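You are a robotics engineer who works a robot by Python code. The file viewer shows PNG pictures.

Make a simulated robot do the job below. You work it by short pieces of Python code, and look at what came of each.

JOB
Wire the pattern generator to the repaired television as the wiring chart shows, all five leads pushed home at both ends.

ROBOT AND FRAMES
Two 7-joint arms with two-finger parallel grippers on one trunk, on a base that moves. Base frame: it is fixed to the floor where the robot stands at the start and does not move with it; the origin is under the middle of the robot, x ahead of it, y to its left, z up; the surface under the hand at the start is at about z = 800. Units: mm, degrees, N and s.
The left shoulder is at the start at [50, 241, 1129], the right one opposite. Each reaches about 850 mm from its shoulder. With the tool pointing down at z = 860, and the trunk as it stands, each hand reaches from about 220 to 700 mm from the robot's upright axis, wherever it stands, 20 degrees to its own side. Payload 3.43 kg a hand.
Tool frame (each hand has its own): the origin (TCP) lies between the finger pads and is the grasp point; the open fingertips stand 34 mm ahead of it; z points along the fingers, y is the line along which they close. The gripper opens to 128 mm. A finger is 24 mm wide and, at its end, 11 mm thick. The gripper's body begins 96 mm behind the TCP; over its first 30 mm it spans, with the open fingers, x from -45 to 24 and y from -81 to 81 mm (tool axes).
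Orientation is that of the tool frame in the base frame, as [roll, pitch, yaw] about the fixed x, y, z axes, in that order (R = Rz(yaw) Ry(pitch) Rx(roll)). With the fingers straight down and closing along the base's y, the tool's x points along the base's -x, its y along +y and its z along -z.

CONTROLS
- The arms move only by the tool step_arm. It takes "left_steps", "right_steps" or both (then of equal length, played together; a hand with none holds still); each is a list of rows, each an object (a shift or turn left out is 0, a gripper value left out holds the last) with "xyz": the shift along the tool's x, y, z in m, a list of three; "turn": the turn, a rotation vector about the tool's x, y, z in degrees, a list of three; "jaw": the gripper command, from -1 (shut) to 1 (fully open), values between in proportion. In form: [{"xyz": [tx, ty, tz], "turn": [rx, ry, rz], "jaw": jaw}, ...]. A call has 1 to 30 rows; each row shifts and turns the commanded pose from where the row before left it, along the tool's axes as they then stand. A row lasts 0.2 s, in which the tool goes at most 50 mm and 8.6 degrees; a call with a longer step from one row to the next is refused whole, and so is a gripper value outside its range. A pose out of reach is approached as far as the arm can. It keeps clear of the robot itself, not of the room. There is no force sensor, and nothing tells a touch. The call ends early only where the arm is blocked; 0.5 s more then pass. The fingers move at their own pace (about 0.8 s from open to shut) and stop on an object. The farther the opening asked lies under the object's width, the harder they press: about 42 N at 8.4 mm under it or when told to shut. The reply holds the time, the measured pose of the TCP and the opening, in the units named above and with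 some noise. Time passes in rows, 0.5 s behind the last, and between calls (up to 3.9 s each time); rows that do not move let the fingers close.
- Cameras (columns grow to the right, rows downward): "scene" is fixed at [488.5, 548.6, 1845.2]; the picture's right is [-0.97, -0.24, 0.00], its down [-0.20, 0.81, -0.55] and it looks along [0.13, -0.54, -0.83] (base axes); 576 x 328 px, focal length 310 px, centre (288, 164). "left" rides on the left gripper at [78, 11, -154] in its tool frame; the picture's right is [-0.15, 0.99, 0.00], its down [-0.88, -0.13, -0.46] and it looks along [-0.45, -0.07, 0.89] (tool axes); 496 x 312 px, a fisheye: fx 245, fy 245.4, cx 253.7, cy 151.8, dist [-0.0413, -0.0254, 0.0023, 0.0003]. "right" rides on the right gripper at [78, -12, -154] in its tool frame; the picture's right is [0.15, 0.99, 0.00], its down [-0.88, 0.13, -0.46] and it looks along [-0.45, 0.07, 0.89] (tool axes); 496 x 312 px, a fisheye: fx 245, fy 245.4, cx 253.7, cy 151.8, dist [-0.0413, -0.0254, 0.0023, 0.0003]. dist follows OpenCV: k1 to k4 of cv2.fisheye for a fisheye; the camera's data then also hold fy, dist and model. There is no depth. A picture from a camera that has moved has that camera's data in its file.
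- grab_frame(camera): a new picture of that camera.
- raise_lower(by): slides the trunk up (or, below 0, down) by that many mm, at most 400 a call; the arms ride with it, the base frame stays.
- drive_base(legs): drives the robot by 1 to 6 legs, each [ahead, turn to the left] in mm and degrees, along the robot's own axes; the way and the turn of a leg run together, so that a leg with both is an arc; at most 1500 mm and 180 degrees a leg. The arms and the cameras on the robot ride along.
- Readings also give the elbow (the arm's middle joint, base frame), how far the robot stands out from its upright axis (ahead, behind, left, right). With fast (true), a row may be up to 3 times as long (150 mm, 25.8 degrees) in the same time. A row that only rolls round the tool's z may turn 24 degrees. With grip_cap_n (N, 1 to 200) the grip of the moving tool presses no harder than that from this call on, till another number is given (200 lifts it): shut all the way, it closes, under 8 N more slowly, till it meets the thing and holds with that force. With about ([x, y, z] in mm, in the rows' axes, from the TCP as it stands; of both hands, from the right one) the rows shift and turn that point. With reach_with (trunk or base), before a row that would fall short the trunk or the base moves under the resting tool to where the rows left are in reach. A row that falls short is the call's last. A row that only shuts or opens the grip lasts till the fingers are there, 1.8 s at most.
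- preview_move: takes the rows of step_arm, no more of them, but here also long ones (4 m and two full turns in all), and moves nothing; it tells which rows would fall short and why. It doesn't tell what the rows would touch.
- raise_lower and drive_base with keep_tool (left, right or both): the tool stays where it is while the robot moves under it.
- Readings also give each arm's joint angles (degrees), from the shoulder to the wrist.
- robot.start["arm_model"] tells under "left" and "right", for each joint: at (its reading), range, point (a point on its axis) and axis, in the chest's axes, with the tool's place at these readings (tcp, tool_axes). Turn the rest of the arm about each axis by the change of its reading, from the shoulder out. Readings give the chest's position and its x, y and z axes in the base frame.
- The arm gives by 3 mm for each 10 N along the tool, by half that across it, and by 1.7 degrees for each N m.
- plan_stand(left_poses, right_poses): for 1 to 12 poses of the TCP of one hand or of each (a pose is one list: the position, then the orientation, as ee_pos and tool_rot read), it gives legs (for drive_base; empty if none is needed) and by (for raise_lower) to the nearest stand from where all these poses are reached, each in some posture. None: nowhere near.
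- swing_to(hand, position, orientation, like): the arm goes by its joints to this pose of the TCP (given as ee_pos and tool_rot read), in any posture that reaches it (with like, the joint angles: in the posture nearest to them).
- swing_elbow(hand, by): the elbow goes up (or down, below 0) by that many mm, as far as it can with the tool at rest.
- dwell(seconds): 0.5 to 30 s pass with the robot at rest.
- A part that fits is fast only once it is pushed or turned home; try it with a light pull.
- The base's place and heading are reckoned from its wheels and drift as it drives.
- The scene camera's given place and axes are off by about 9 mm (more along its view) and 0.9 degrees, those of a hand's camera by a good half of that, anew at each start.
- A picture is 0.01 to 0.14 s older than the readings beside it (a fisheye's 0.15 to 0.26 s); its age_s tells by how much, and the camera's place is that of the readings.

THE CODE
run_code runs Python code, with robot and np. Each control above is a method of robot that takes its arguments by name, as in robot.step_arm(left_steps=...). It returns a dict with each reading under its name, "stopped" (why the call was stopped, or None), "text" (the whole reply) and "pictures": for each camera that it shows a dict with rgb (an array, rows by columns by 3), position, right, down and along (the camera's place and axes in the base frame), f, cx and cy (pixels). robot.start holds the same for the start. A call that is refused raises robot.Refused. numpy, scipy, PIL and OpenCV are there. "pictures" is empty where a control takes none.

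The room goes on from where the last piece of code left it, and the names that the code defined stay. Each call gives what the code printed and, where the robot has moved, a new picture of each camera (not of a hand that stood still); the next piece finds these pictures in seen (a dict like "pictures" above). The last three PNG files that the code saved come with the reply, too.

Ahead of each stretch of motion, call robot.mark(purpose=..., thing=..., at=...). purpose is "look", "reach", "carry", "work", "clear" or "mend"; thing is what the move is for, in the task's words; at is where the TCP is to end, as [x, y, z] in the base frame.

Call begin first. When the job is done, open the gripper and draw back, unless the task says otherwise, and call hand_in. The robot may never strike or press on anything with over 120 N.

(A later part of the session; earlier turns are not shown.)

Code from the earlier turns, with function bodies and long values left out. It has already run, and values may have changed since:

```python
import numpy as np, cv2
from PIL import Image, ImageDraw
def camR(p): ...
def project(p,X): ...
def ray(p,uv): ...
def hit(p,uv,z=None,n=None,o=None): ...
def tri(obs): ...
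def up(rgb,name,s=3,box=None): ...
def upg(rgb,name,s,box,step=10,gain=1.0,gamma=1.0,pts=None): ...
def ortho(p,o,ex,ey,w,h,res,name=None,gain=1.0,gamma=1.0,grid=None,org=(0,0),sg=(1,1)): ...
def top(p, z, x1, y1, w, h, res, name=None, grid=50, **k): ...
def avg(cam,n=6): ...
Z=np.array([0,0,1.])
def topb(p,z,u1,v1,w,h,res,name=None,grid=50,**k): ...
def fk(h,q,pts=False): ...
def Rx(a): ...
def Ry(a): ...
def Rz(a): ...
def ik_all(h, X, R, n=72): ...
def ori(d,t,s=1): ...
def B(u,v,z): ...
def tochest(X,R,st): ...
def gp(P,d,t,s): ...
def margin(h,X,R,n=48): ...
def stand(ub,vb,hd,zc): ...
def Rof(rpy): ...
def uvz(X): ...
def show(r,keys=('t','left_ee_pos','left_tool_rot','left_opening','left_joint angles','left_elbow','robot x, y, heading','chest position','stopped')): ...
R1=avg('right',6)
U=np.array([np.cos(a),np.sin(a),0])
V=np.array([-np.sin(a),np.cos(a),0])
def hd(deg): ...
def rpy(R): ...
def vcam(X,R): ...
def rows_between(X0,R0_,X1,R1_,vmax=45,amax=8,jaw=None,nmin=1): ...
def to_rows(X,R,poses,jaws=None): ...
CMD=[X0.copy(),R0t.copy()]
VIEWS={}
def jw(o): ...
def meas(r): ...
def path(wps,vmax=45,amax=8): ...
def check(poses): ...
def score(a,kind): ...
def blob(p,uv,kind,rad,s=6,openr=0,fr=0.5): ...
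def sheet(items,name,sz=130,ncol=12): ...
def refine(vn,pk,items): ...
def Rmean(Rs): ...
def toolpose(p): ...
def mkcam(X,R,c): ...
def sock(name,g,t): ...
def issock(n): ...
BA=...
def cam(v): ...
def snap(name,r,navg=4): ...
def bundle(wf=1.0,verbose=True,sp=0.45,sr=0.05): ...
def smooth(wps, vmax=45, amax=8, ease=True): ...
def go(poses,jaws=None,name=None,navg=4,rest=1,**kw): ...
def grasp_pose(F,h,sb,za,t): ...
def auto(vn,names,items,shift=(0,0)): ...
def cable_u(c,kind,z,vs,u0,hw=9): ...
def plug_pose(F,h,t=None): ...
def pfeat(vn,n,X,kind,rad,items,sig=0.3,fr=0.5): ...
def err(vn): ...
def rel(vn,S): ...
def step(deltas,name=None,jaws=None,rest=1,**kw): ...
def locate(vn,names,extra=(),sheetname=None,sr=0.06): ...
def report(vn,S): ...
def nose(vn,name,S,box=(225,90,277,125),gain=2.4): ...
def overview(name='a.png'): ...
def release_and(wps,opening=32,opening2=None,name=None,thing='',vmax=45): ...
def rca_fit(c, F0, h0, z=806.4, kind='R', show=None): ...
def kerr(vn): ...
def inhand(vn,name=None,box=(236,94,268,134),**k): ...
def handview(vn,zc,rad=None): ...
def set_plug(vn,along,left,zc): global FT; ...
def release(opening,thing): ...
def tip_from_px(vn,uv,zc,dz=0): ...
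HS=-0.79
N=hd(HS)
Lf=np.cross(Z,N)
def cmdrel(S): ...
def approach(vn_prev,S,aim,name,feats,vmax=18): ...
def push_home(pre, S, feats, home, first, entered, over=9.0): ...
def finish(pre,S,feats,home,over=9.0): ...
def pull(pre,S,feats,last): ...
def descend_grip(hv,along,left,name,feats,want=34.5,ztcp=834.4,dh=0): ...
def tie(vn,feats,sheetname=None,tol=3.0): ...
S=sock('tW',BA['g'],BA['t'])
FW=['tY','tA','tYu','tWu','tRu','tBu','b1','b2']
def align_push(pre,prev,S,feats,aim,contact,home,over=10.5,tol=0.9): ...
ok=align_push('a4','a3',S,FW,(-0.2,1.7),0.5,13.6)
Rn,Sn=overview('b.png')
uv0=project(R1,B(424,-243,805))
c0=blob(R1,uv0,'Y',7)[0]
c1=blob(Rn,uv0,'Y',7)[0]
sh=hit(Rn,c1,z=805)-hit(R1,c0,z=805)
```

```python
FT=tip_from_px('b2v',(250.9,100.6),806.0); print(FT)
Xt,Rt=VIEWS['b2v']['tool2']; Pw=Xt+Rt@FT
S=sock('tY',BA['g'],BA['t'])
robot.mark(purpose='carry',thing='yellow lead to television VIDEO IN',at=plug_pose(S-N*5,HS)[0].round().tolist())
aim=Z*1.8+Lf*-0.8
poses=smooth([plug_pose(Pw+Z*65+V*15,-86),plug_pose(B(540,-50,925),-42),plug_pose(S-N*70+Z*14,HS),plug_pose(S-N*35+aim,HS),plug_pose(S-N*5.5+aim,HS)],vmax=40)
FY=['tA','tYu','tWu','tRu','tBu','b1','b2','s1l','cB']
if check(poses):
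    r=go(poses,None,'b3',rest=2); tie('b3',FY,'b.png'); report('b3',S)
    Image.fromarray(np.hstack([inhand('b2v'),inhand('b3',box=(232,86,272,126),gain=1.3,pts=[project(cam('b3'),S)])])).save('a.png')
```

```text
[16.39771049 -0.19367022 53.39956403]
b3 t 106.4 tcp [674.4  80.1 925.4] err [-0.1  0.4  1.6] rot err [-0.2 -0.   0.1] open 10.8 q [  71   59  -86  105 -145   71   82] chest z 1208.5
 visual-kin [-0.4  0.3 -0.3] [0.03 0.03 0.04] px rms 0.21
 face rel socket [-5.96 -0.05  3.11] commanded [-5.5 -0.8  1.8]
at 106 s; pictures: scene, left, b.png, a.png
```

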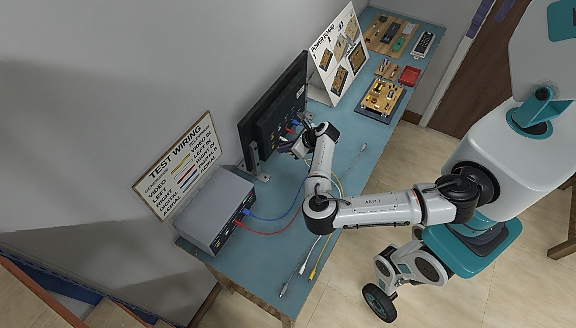

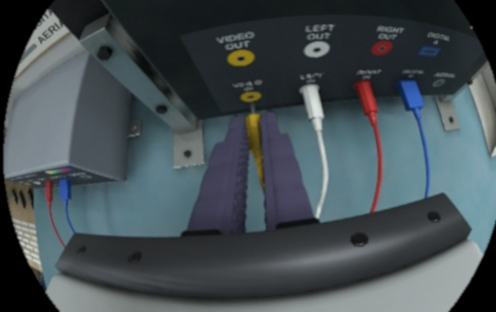

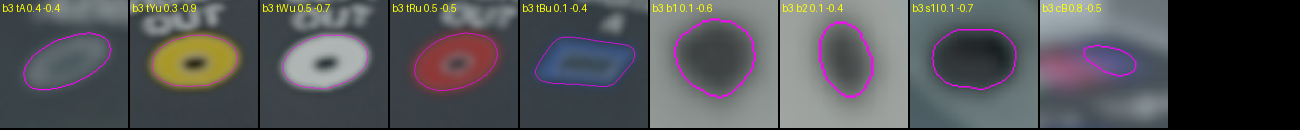

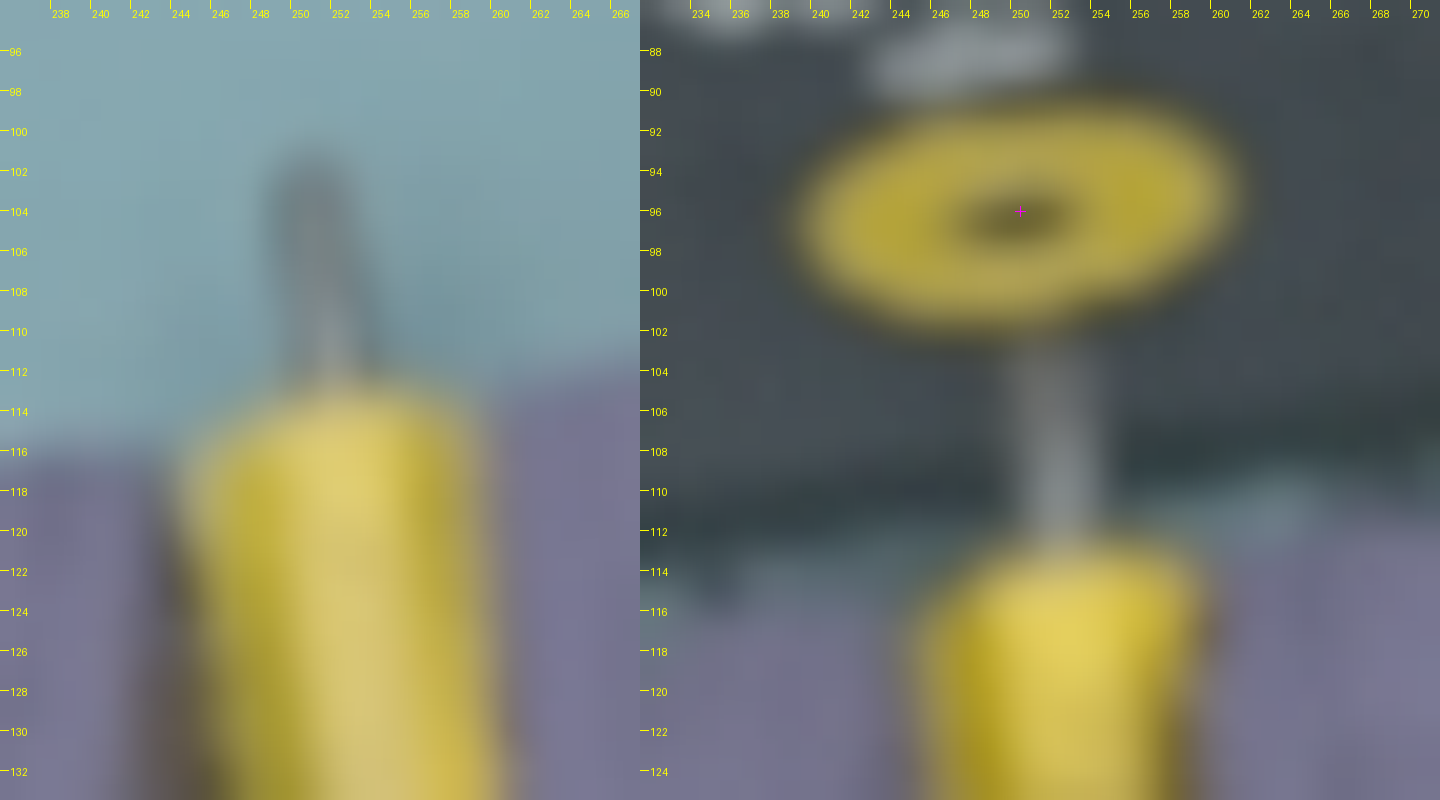

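```python
FT=tip_from_px('b2v',(251.55,100.6),806.0)
FY=['tA','tYu','tWu','tRu','tBu','b1','b2','s1l']; tie('b3',FY); report('b3',S)
robot.mark(purpose='work',thing='yellow plug into television VIDEO IN',at=plug_pose(S+N*13,HS)[0].round().tolist())
ok=align_push('b4','b3',S,FY,(0.0,1.65),0.5,13.6); print(ok)
if not ok: inhand(list(VIEWS)[-1],'a.png',box=(232,88,272,140),gain=1.3)
Rn,Sn=overview('b.png')
```

```text
visual-kin [-0.3  0.3 -0.4] [0.   0.03 0.04] px rms 0.1
 face rel socket [-6.   -0.63  2.99] commanded [-5.59 -1.33  1.8 ]
b40 t 107.5 tcp [678.5  81.8 922.8] err [-0.4  1.5  0.4] rot err [-0.2 -0.   0.2] open 10.8 q [  70   58  -86  104 -145   70   82] chest z 1208.5
 visual-kin [-0.1 -1.1 -0.4] [-0.03  0.01 -0.03] px rms 0.11
 face rel socket [-1.62 -0.28  0.46] commanded [-1.1  -0.7   0.46]
b4a t 108.8 tcp [684.6  80.7 923.1] err [-1.9  0.2 -0.3] rot err [-0.2  0.2  0.1] open 10.8 q [  71   58  -85  103 -144   70   81] chest z 1208.5
 visual-kin [-0.5 -0.1  0.1] [-0.01 -0.01  0.02] px rms 0.1
 face rel socket [ 4.05 -0.32  0.97] commanded [ 6.53 -0.48  1.41]
b4b t 110.5 tcp [694.7  80.3 923.8] err [-6.9  0.   0.4] rot err [-0.   0.7  0.2] open 10.8 q [  71   57  -85  100 -143   69   79] chest z 1209.2
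 visual-kin [-0.3  0.1 -0.4] [-0.04 -0.01 -0.  ] px rms 0.14
 face rel socket [14.   -0.32  0.79] commanded [21.6  -0.48  1.41]
b4c t 111.4 tcp [695.1  80.3 923.7] err [-9.5  0.1  0.2] rot err [-0.1  1.1  0. ] open 10.8 q [  73   57  -87  100 -142   68   79] chest z 1207.6
 visual-kin [-0.5  0.2 -0.1] [-0.01 -0.04  0.01] px rms 0.11
 face rel socket [14.07 -0.39  0.67] commanded [24.6  -0.48  1.41]
b4d t 112.5 tcp [694.2  81.5 923.3] err [ 2.4  1.1 -0.2] rot err [-0.2 -0.2  0.1] open 10.8 q [  73   58  -87  101 -144   68   81] chest z 1207.1
 visual-kin [-0.2 -0.9 -0.6] [-0.02  0.03 -0.  ] px rms 0.12
 face rel socket [14.05 -0.35  0.85] commanded [11.77 -0.48  1.41]
True
at 113 s; pictures: scene, left, a.png, b.png
```

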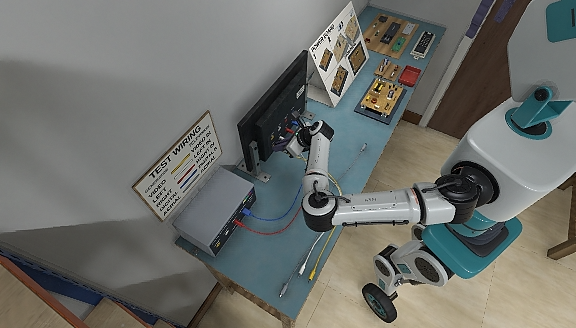

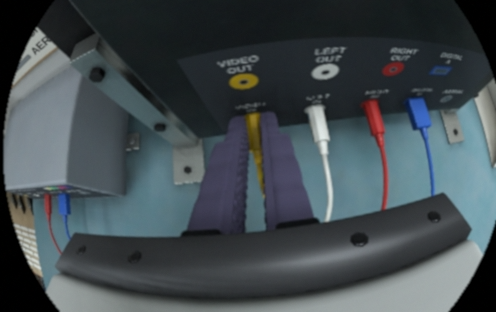

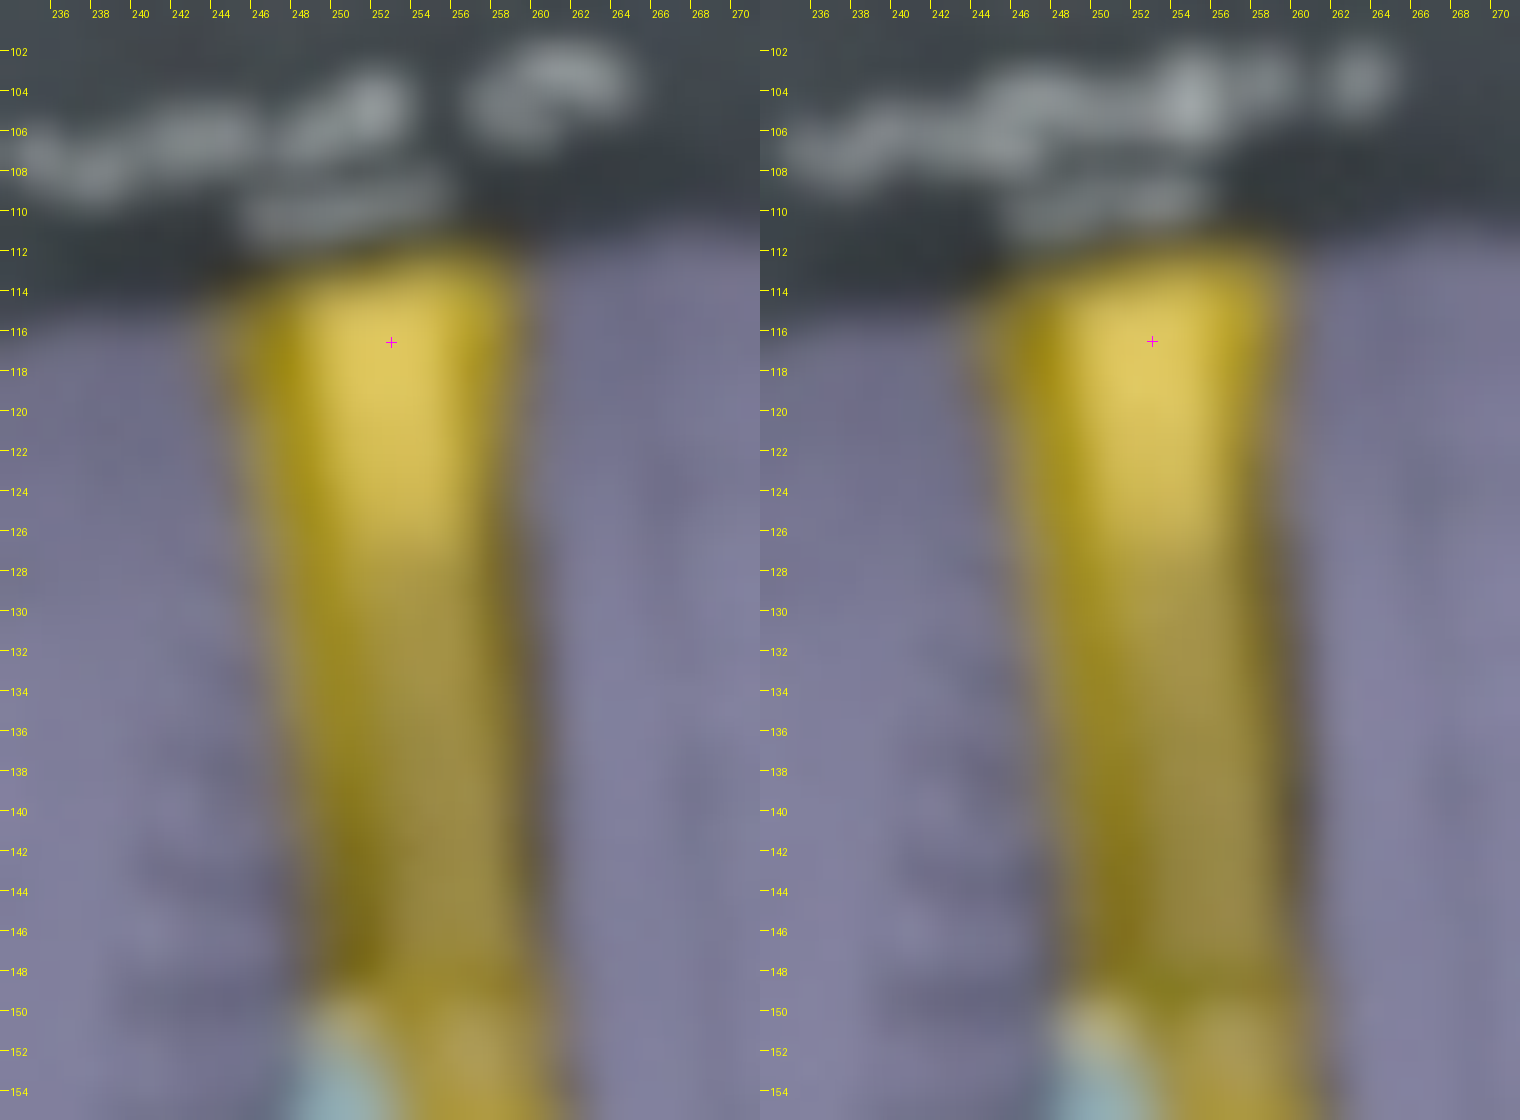

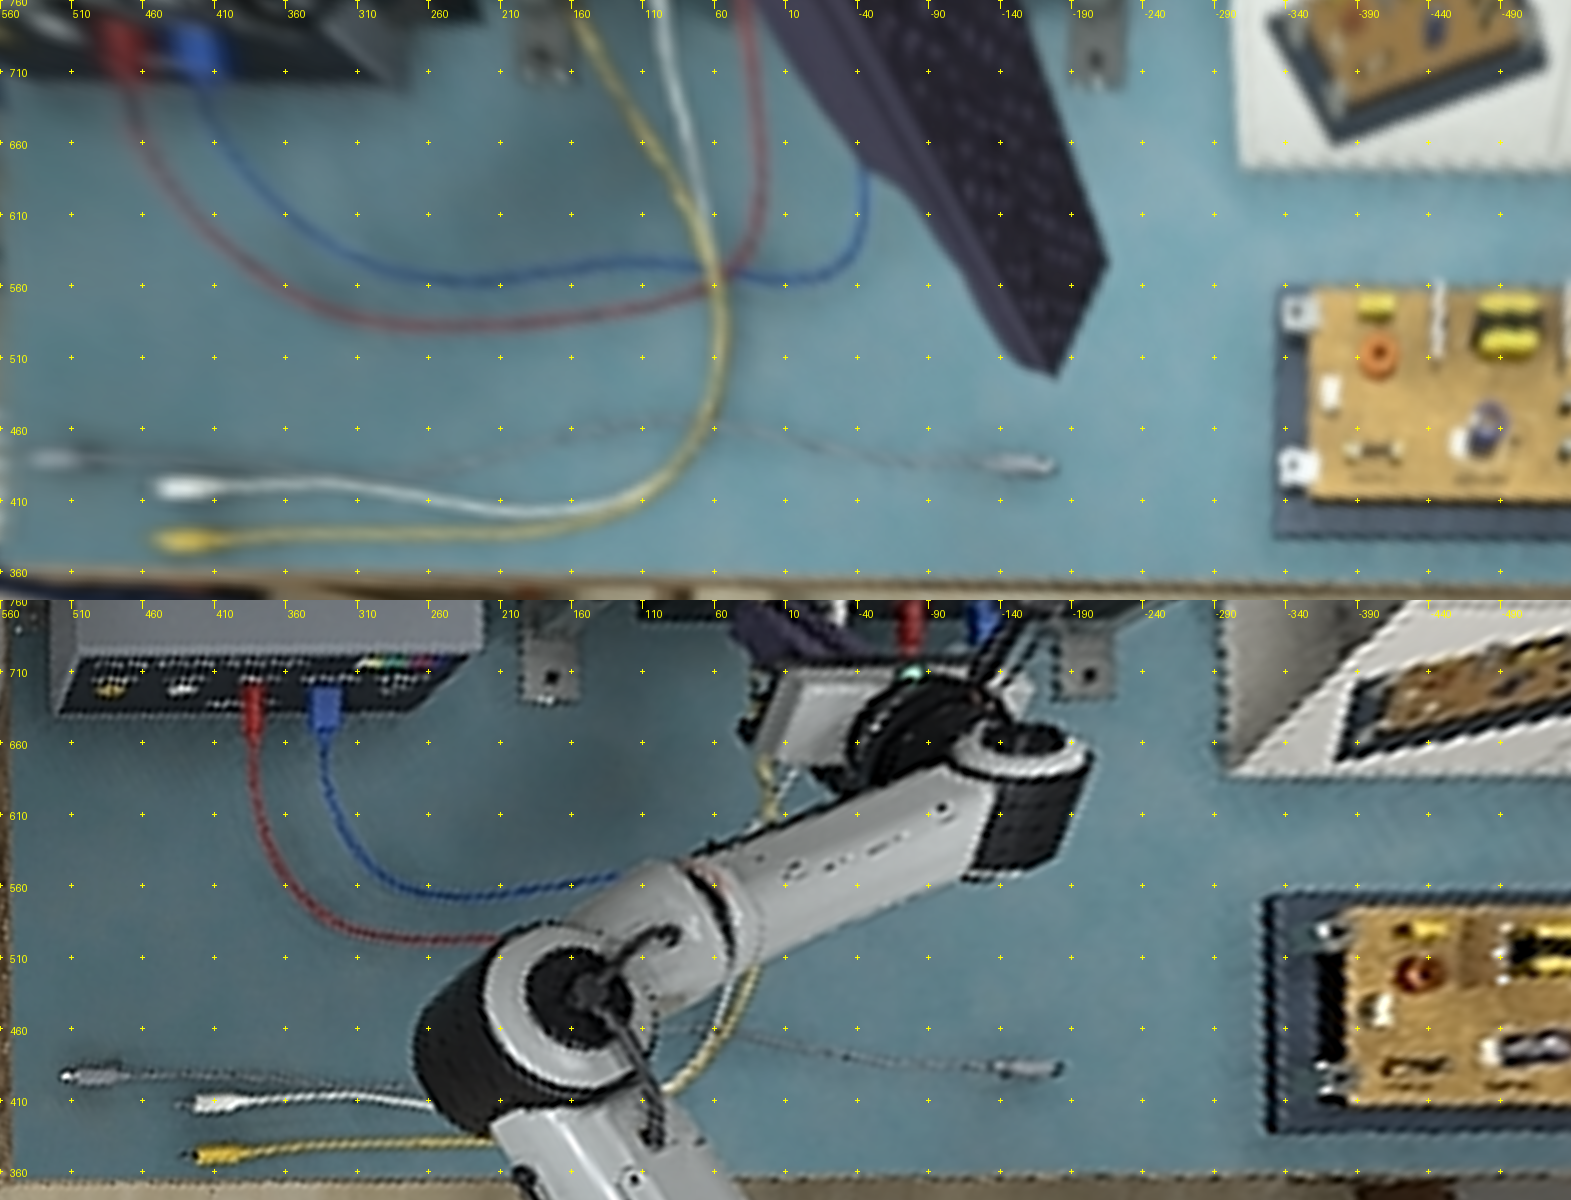

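```python
X1,R1_=release(26,'yellow plug in television VIDEO IN')
Xg,Rg=grasp_pose(B(431,-171,0),-90,20.8,800.8,42)
robot.mark(purpose='reach',thing='grey aerial lead, television end',at=Xg.round().tolist())
poses=smooth([(X1-N*30+Z*32,R1_),(B(540,-30,945),ori(hd(-45),42)),(Xg+Z*45,Rg),(Xg+Z*19,Rg)])
if check(poses):
    r=go(poses,None,'c1',rest=2); tie('c1',['b2','s2l'])
    im,o,d,l=handview('c1',805); im.save('a.png'); print(uvz(o),np.degrees(np.arctan2(d@V,d@U)))
```

```text
None t 113.3 tcp [694.7  81.2 924. ] err [0.9 0.8 0.6] rot err [-0.2 -0.2  0.1] open 25.8 q [  72   58  -87  101 -144   68   81] chest z 1207.8
c1 t 116.8 tcp [ 428.9 -138.1  855.8] err [-2.1 -1.7  2.8] rot err [ 0.  -0.2 -0.1] open 25.8 q [  73   47 -104  111 -118   29    8] chest z 1210.1
 visual-kin [ 1.2  2.3 -0.1] [-0.    0.    0.02] px rms 0.07
[ 430.2 -135.7  805. ] -90.11427856387695
at 117 s; pictures: scene, left, a.png
```

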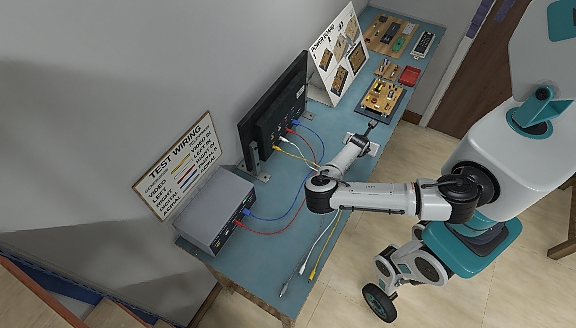

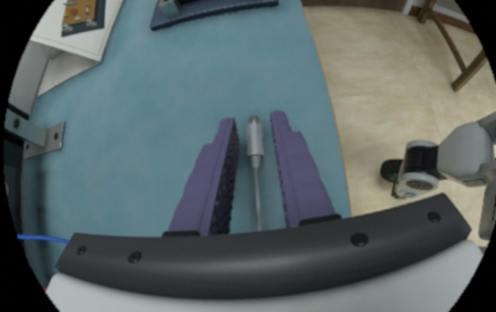

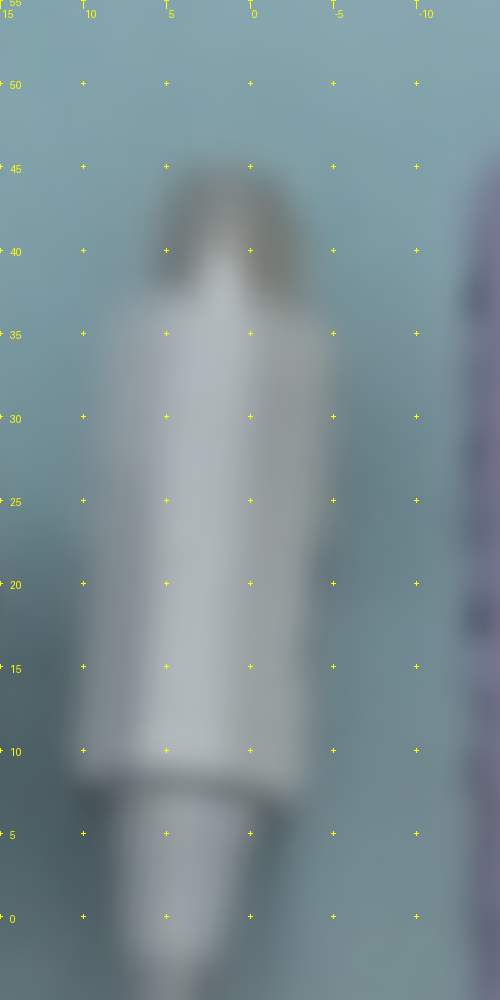

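```python
descend_grip('c1',35.3,1.8,'c2',['b2','s2l'],want=34.8,ztcp=835.3,dh=-3.8)
```

```text
c2 t 119.0 tcp [ 435.  -135.5  834.4] err [-0.1  1.5  1.8] rot err [-0.2  0.1 -0.1] open 11.7 q [  74   45 -107  106 -106   24   -6] chest z 1210.1
 visual-kin [-0.4 -0.5 -0.3] [ 0.  0. -0.] px rms 0.02
at 119 s; pictures: scene, left, a.png
```

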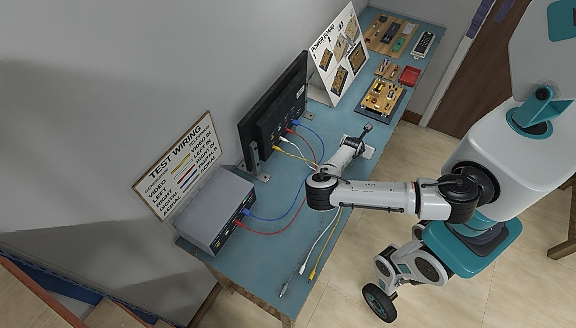

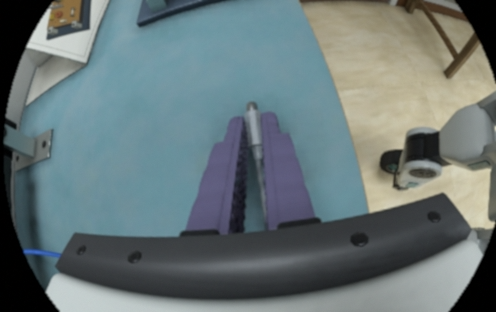

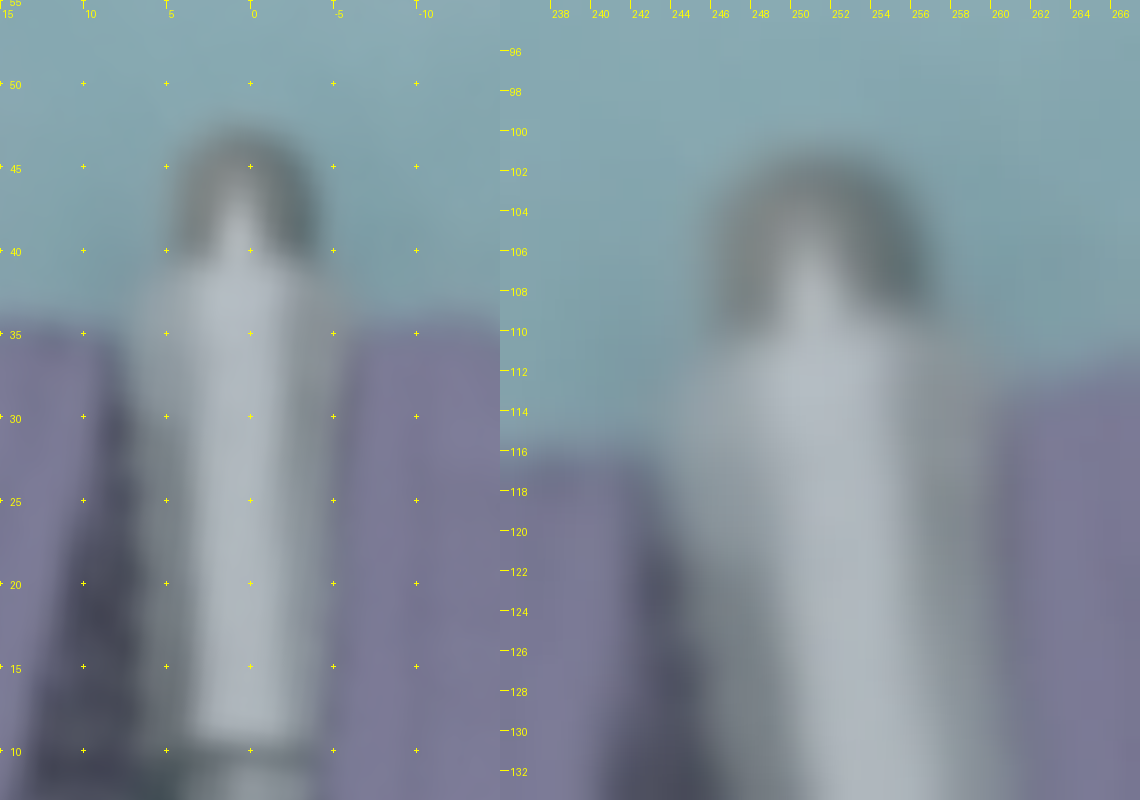

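```python
Pw=set_plug('c2',46.0,0.35,806.5)
S=sock('tA',BA['g'],BA['t'])
robot.mark(purpose='carry',thing='grey lead to television AERIAL',at=plug_pose(S-N*5,HS)[0].round().tolist())
aim=Z*1.2+Lf*-0.3
poses=smooth([plug_pose(Pw+Z*45,-90),plug_pose(B(570,-150,905),-35),plug_pose(S-N*65+Z*6,HS),plug_pose(S-N*35+aim,HS),plug_pose(S-N*6+aim,HS)],vmax=40)
FA=['tYu','tWu','tRu','tBu','b2','s2l','b1']
if check(poses):
    r=go(poses,None,'c3',rest=2); tie('c3',FA,'b.png'); report('c3',S)
    Image.fromarray(np.hstack([inhand('c2'),inhand('c3',box=(232,86,272,126),gain=1.4,pts=[project(cam('c3'),S)])])).save('a.png')
```

```text
tip [ 431.8 -181.8  806.5] in tool [15.55 -0.38 51.34]
c3 t 122.7 tcp [ 670.6 -118.9  923.3] err [-2.6  0.9  1.1] rot err [-0.3  0.2  0.1] open 11.7 q [  71   23  -81   80 -149   81   83] chest z 1210.0
 visual-kin [ 0.   0.8 -0.1] [0.02 0.03 0.06] px rms 0.13
 face rel socket [-8.73  1.34  1.98] commanded [-6.  -0.3  1.2]
at 123 s; pictures: scene, left, b.png, a.png
```

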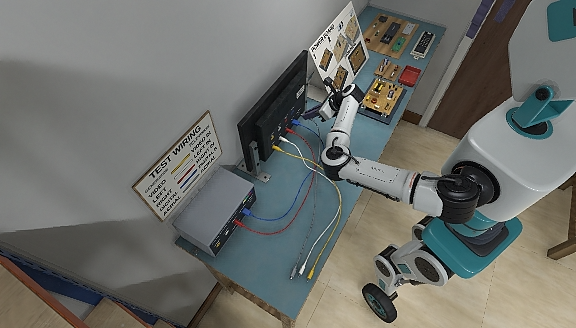

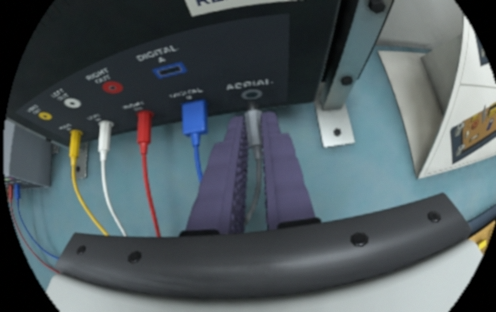

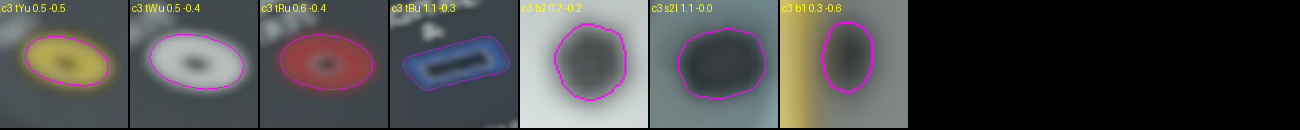

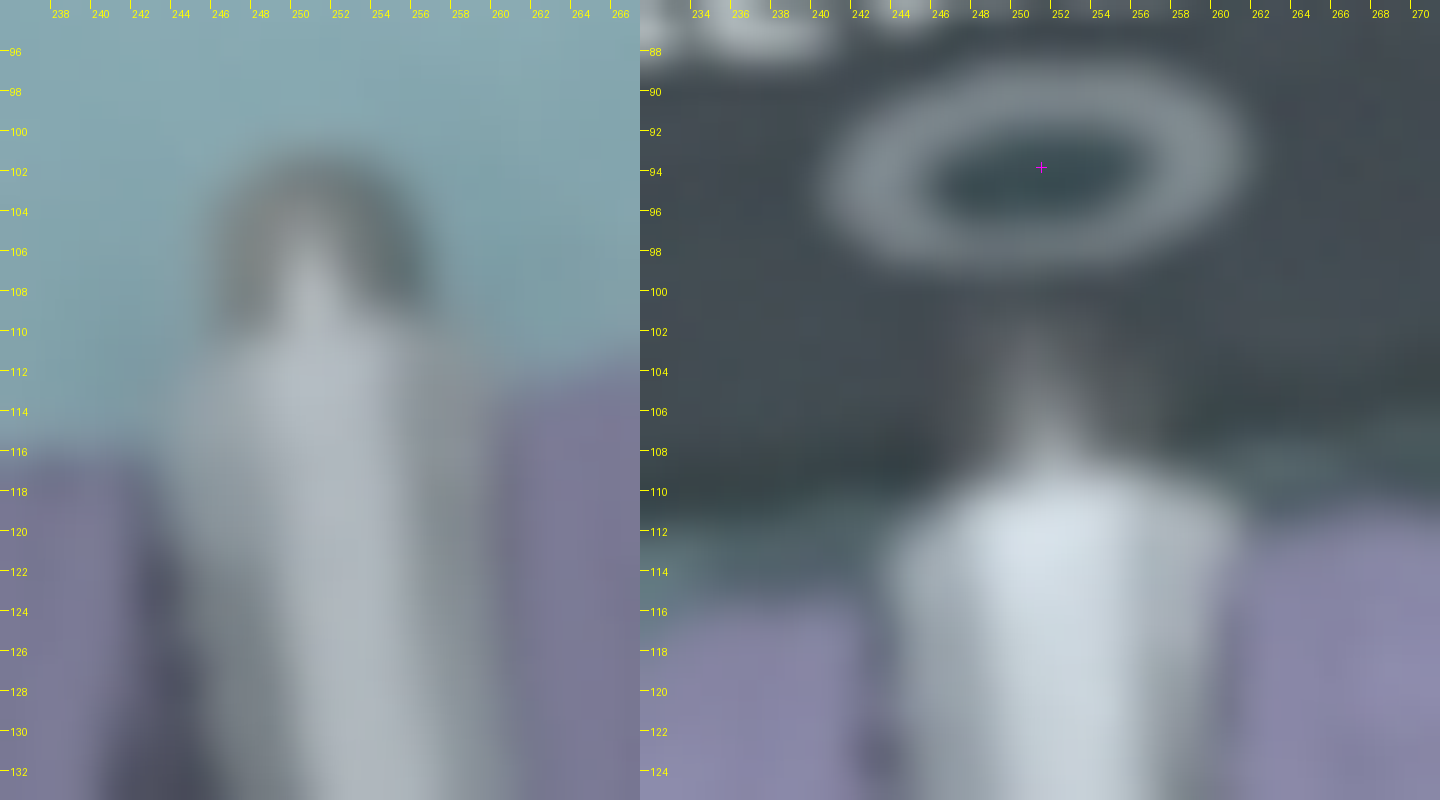

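```python
Pw=set_plug('c2',46.0,-0.2,806.5); report('c3',S)
robot.mark(purpose='work',thing='grey plug into television AERIAL',at=plug_pose(S+N*9,HS)[0].round().tolist())
ok=align_push('c4','c3',S,FA,(-0.1,1.4),0.0,9.5); print(ok)
if not ok: inhand(list(VIEWS)[-1],'a.png',box=(232,88,272,140),gain=1.3,pts=[project(cam(list(VIEWS)[-1]),S)])
Rn,Sn=overview('b.png')
```

```text
tip [ 431.3 -181.8  806.5] in tool [15.55  0.17 51.34]
 face rel socket [-8.72  0.79  1.98] commanded [-6.   -0.85  1.2 ]
c40 t 123.8 tcp [ 677.7 -119.3  922.5] err [-2.3  1.5  0.8] rot err [-0.2  0.2  0. ] open 11.7 q [  71   23  -81   78 -149   80   82] chest z 1210.0
 visual-kin [ 0.3 -0.  -0.2] [ 0.01  0.03 -0.02] px rms 0.09
 face rel socket [-1.37 -0.42  1.08] commanded [ 0.72 -1.74  0.62]
c4a t 125.1 tcp [ 681.9 -119.   922.7] err [-4.9  1.6  0.8] rot err [-0.2  0.7  0.1] open 11.7 q [  71   22  -80   76 -148   80   81] chest z 1210.0
 visual-kin [ 0.4 -0.1 -0.4] [-0.01  0.03 -0.03] px rms 0.08
 face rel socket [ 2.7  -0.05  0.7 ] commanded [ 7.6  -1.48  0.88]
c4b t 126.4 tcp [ 689.8 -118.4  922.4] err [-6.9  2.3  0.4] rot err [0.  1.1 0.2] open 11.7 q [  71   22  -80   74 -148   78   80] chest z 1210.0
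 visual-kin [-0.7 -0.8  0. ] [-0.03  0.02 -0.03] px rms 0.1
 face rel socket [9.37 0.02 0.5 ] commanded [17.5  -1.48  0.88]
c4c t 127.3 tcp [ 690.1 -119.   922.3] err [-9.6  1.8  0.4] rot err [0.1 1.5 0.2] open 11.7 q [  71   22  -80   73 -147   78   80] chest z 1209.9
 visual-kin [-0.8 -0.3  0.3] [-0.04  0.01 -0.02] px rms 0.1
 face rel socket [9.38 0.06 0.43] commanded [20.5  -1.48  0.88]
c4d t 128.4 tcp [ 688.2 -118.5  921.4] err [ 1.9  2.1 -0.5] rot err [-0.3  0.1  0.1] open 11.7 q [  72   22  -82   75 -148   78   82] chest z 1208.2
 visual-kin [ 0.4 -0.5  0.4] [-0.01  0.03 -0.02] px rms 0.11
 face rel socket [9.28 0.07 0.68] commanded [ 7.08 -1.48  0.88]
True
at 128 s; pictures: scene, left, a.png, b.png
```

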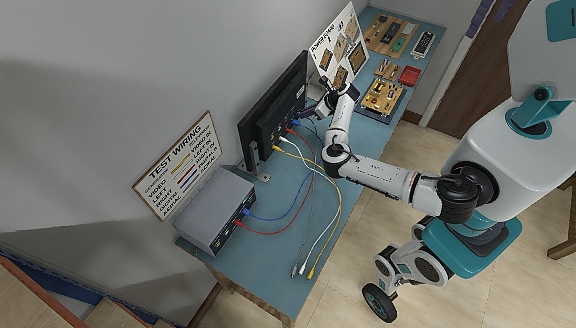

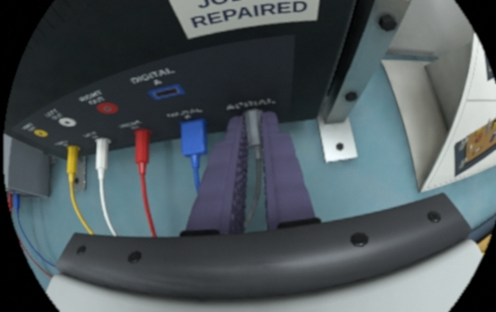

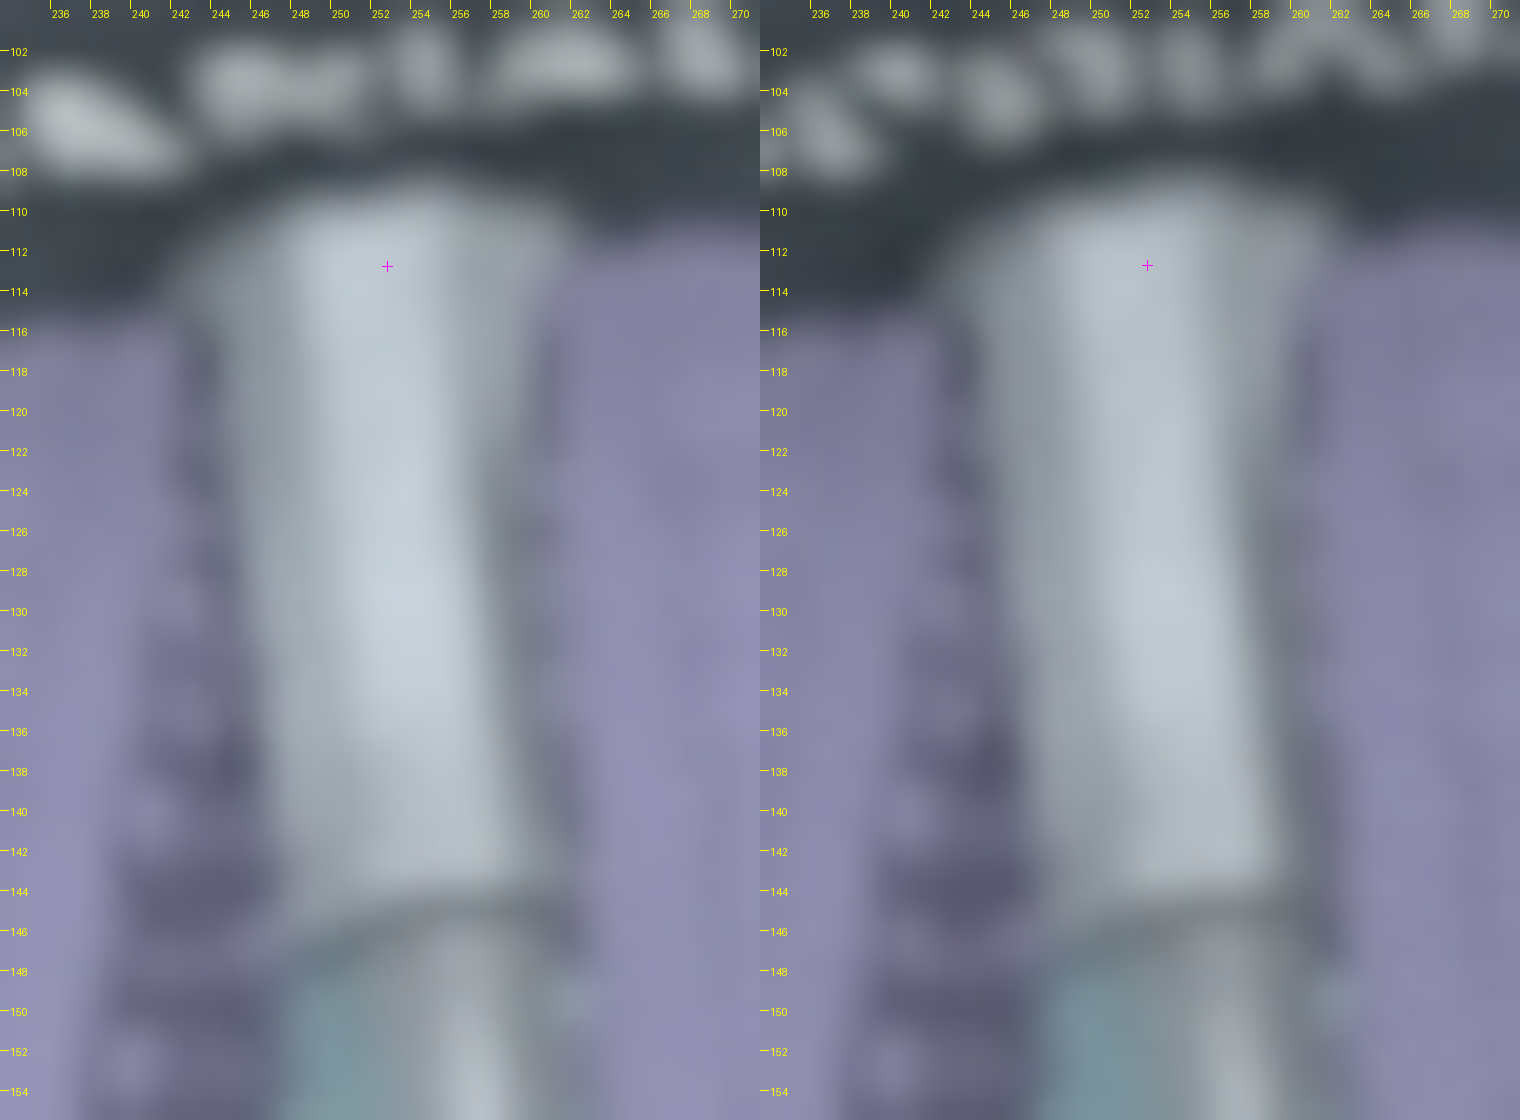

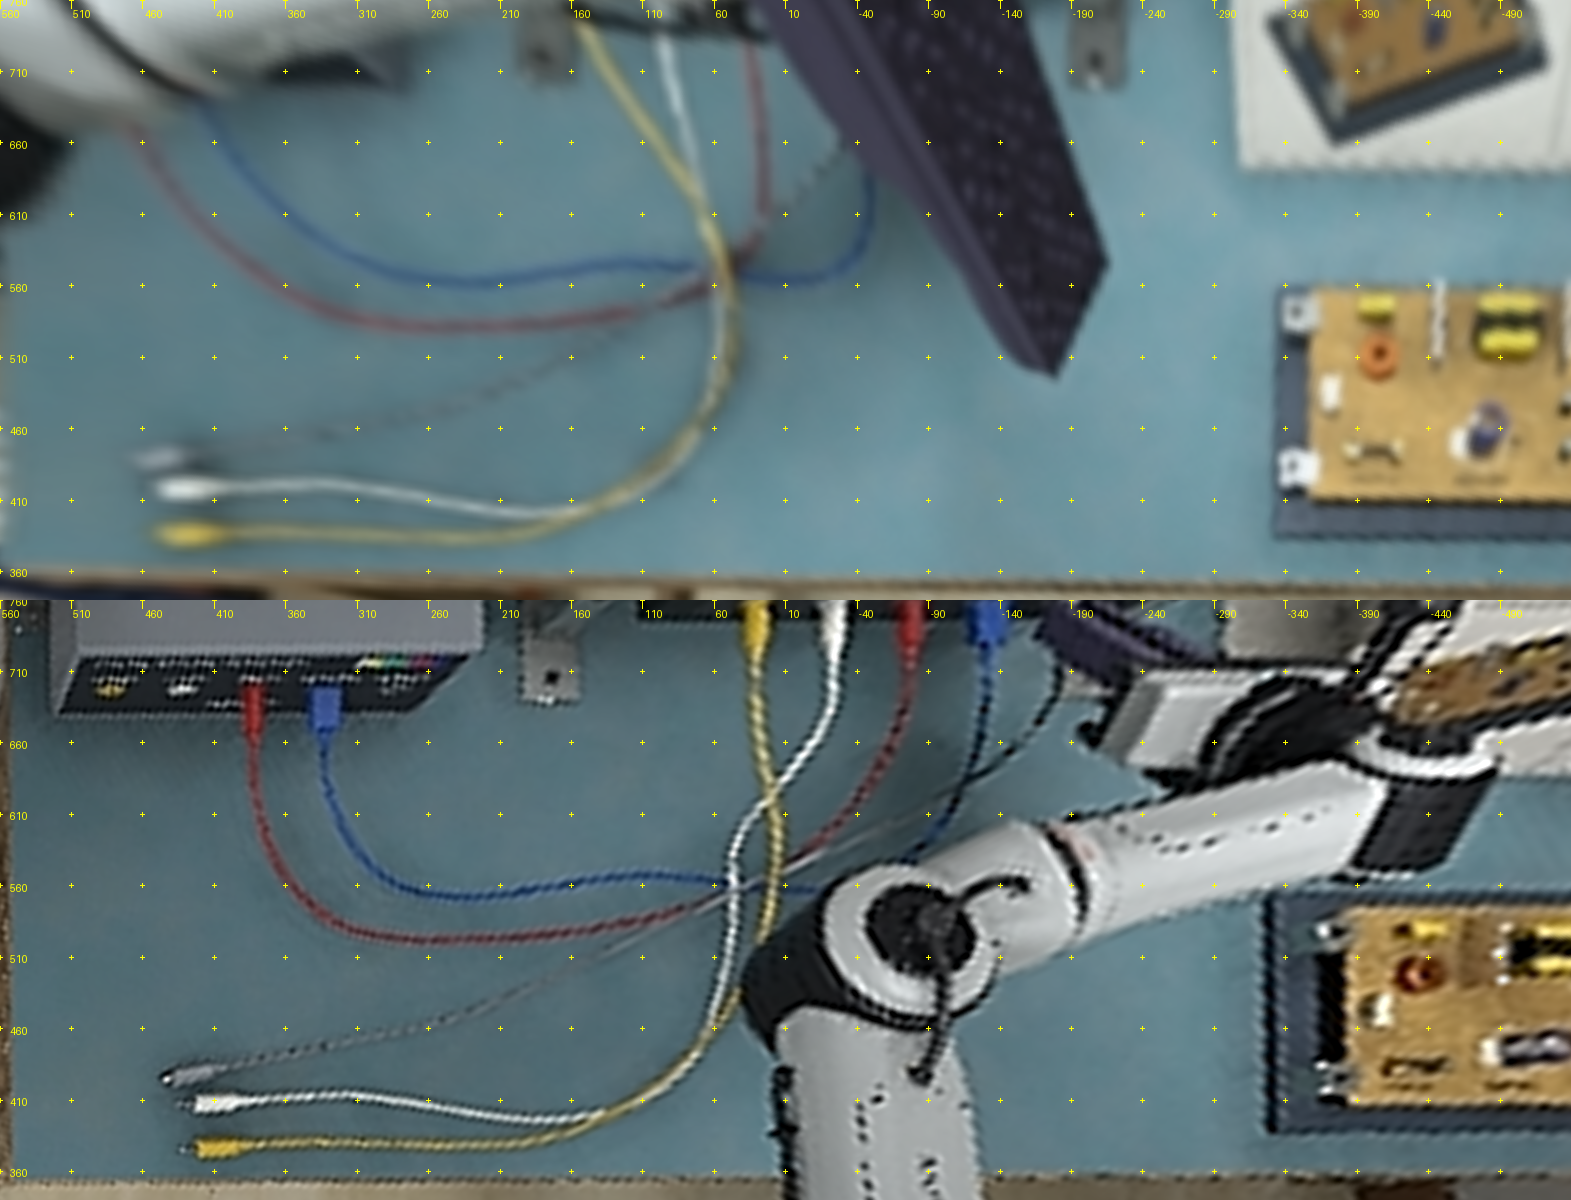

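```python
topb(Rn,805,470,490,120,110,0.15,'a.png',grid=10)
Xg,Rg=grasp_pose(B(432,454,0),99,20.8,800.8,42)
X1=CMD[0]+N*2; R1_=CMD[1]
wps=[(X1-N*30+Z*35,R1_),(B(560,150,965),ori(hd(35),42)),(Xg+Z*85+B(10,-20,0),ori(hd(92),42)),(Xg+Z*55,Rg)]
for extra in([],[(Xg,Rg)],[grasp_pose(B(414,439,0),90,20.8,800.8,42)],[grasp_pose(B(383,439,0),90,20.8,800.8,42)]):
    pv=robot.preview_move(left_steps=to_rows(CMD[0],CMD[1],wps+extra)); print(pv['text'])
```

```text
every row is in reach
every row is in reach
every row is in reach
every row is in reach
at 128 s; pictures: scene, a.png
```

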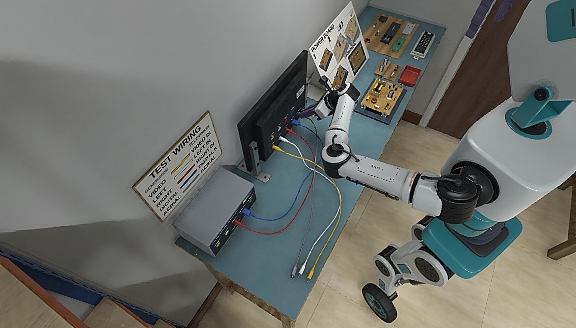

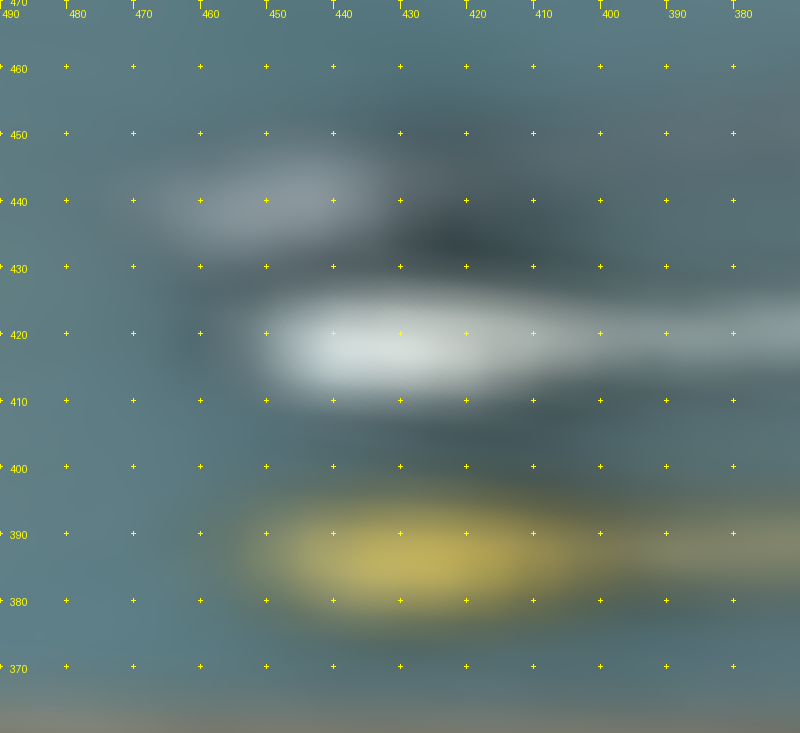

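```python
X1,R1_=release(26,'grey plug in television AERIAL')
Xg,Rg=grasp_pose(B(429,451,0),96,20.8,800.8,42)
robot.mark(purpose='reach',thing='grey aerial lead, generator end',at=Xg.round().tolist())
poses=smooth([(X1-N*30+Z*35,R1_),(B(560,150,965),ori(hd(35),42)),(Xg+Z*80+B(10,-20,0),ori(hd(90),42)),(Xg+Z*45,Rg)])
print(len(poses))
if check(poses):
    r=go(poses,[None]*6+[jw(42)]+[None]*(len(poses)-7),'d1',rest=2)
    up(VIEWS['d1']['rgb'],'b.png',3)
    topb(cam('d1'),805,465,480,110,100,0.1,'a.png',grid=10,gamma=0.8)
```

```text
None t 129.3 tcp [ 687.7 -119.8  925. ] err [-0.6  0.8  3.1] rot err [-0.2  0.1  0.1] open 25.6 q [  72   22  -82   75 -148   78   82] chest z 1207.7
17
d1 t 133.1 tcp [431.5 416.9 879.9] err [-1.1  0.4  0.9] rot err [ 0.1 -0.1 -0.1] open 41.5 q [  57   90  -89  119 -124  101  157] chest z 1211.9
at 133 s; pictures: scene, left, b.png, a.png
```

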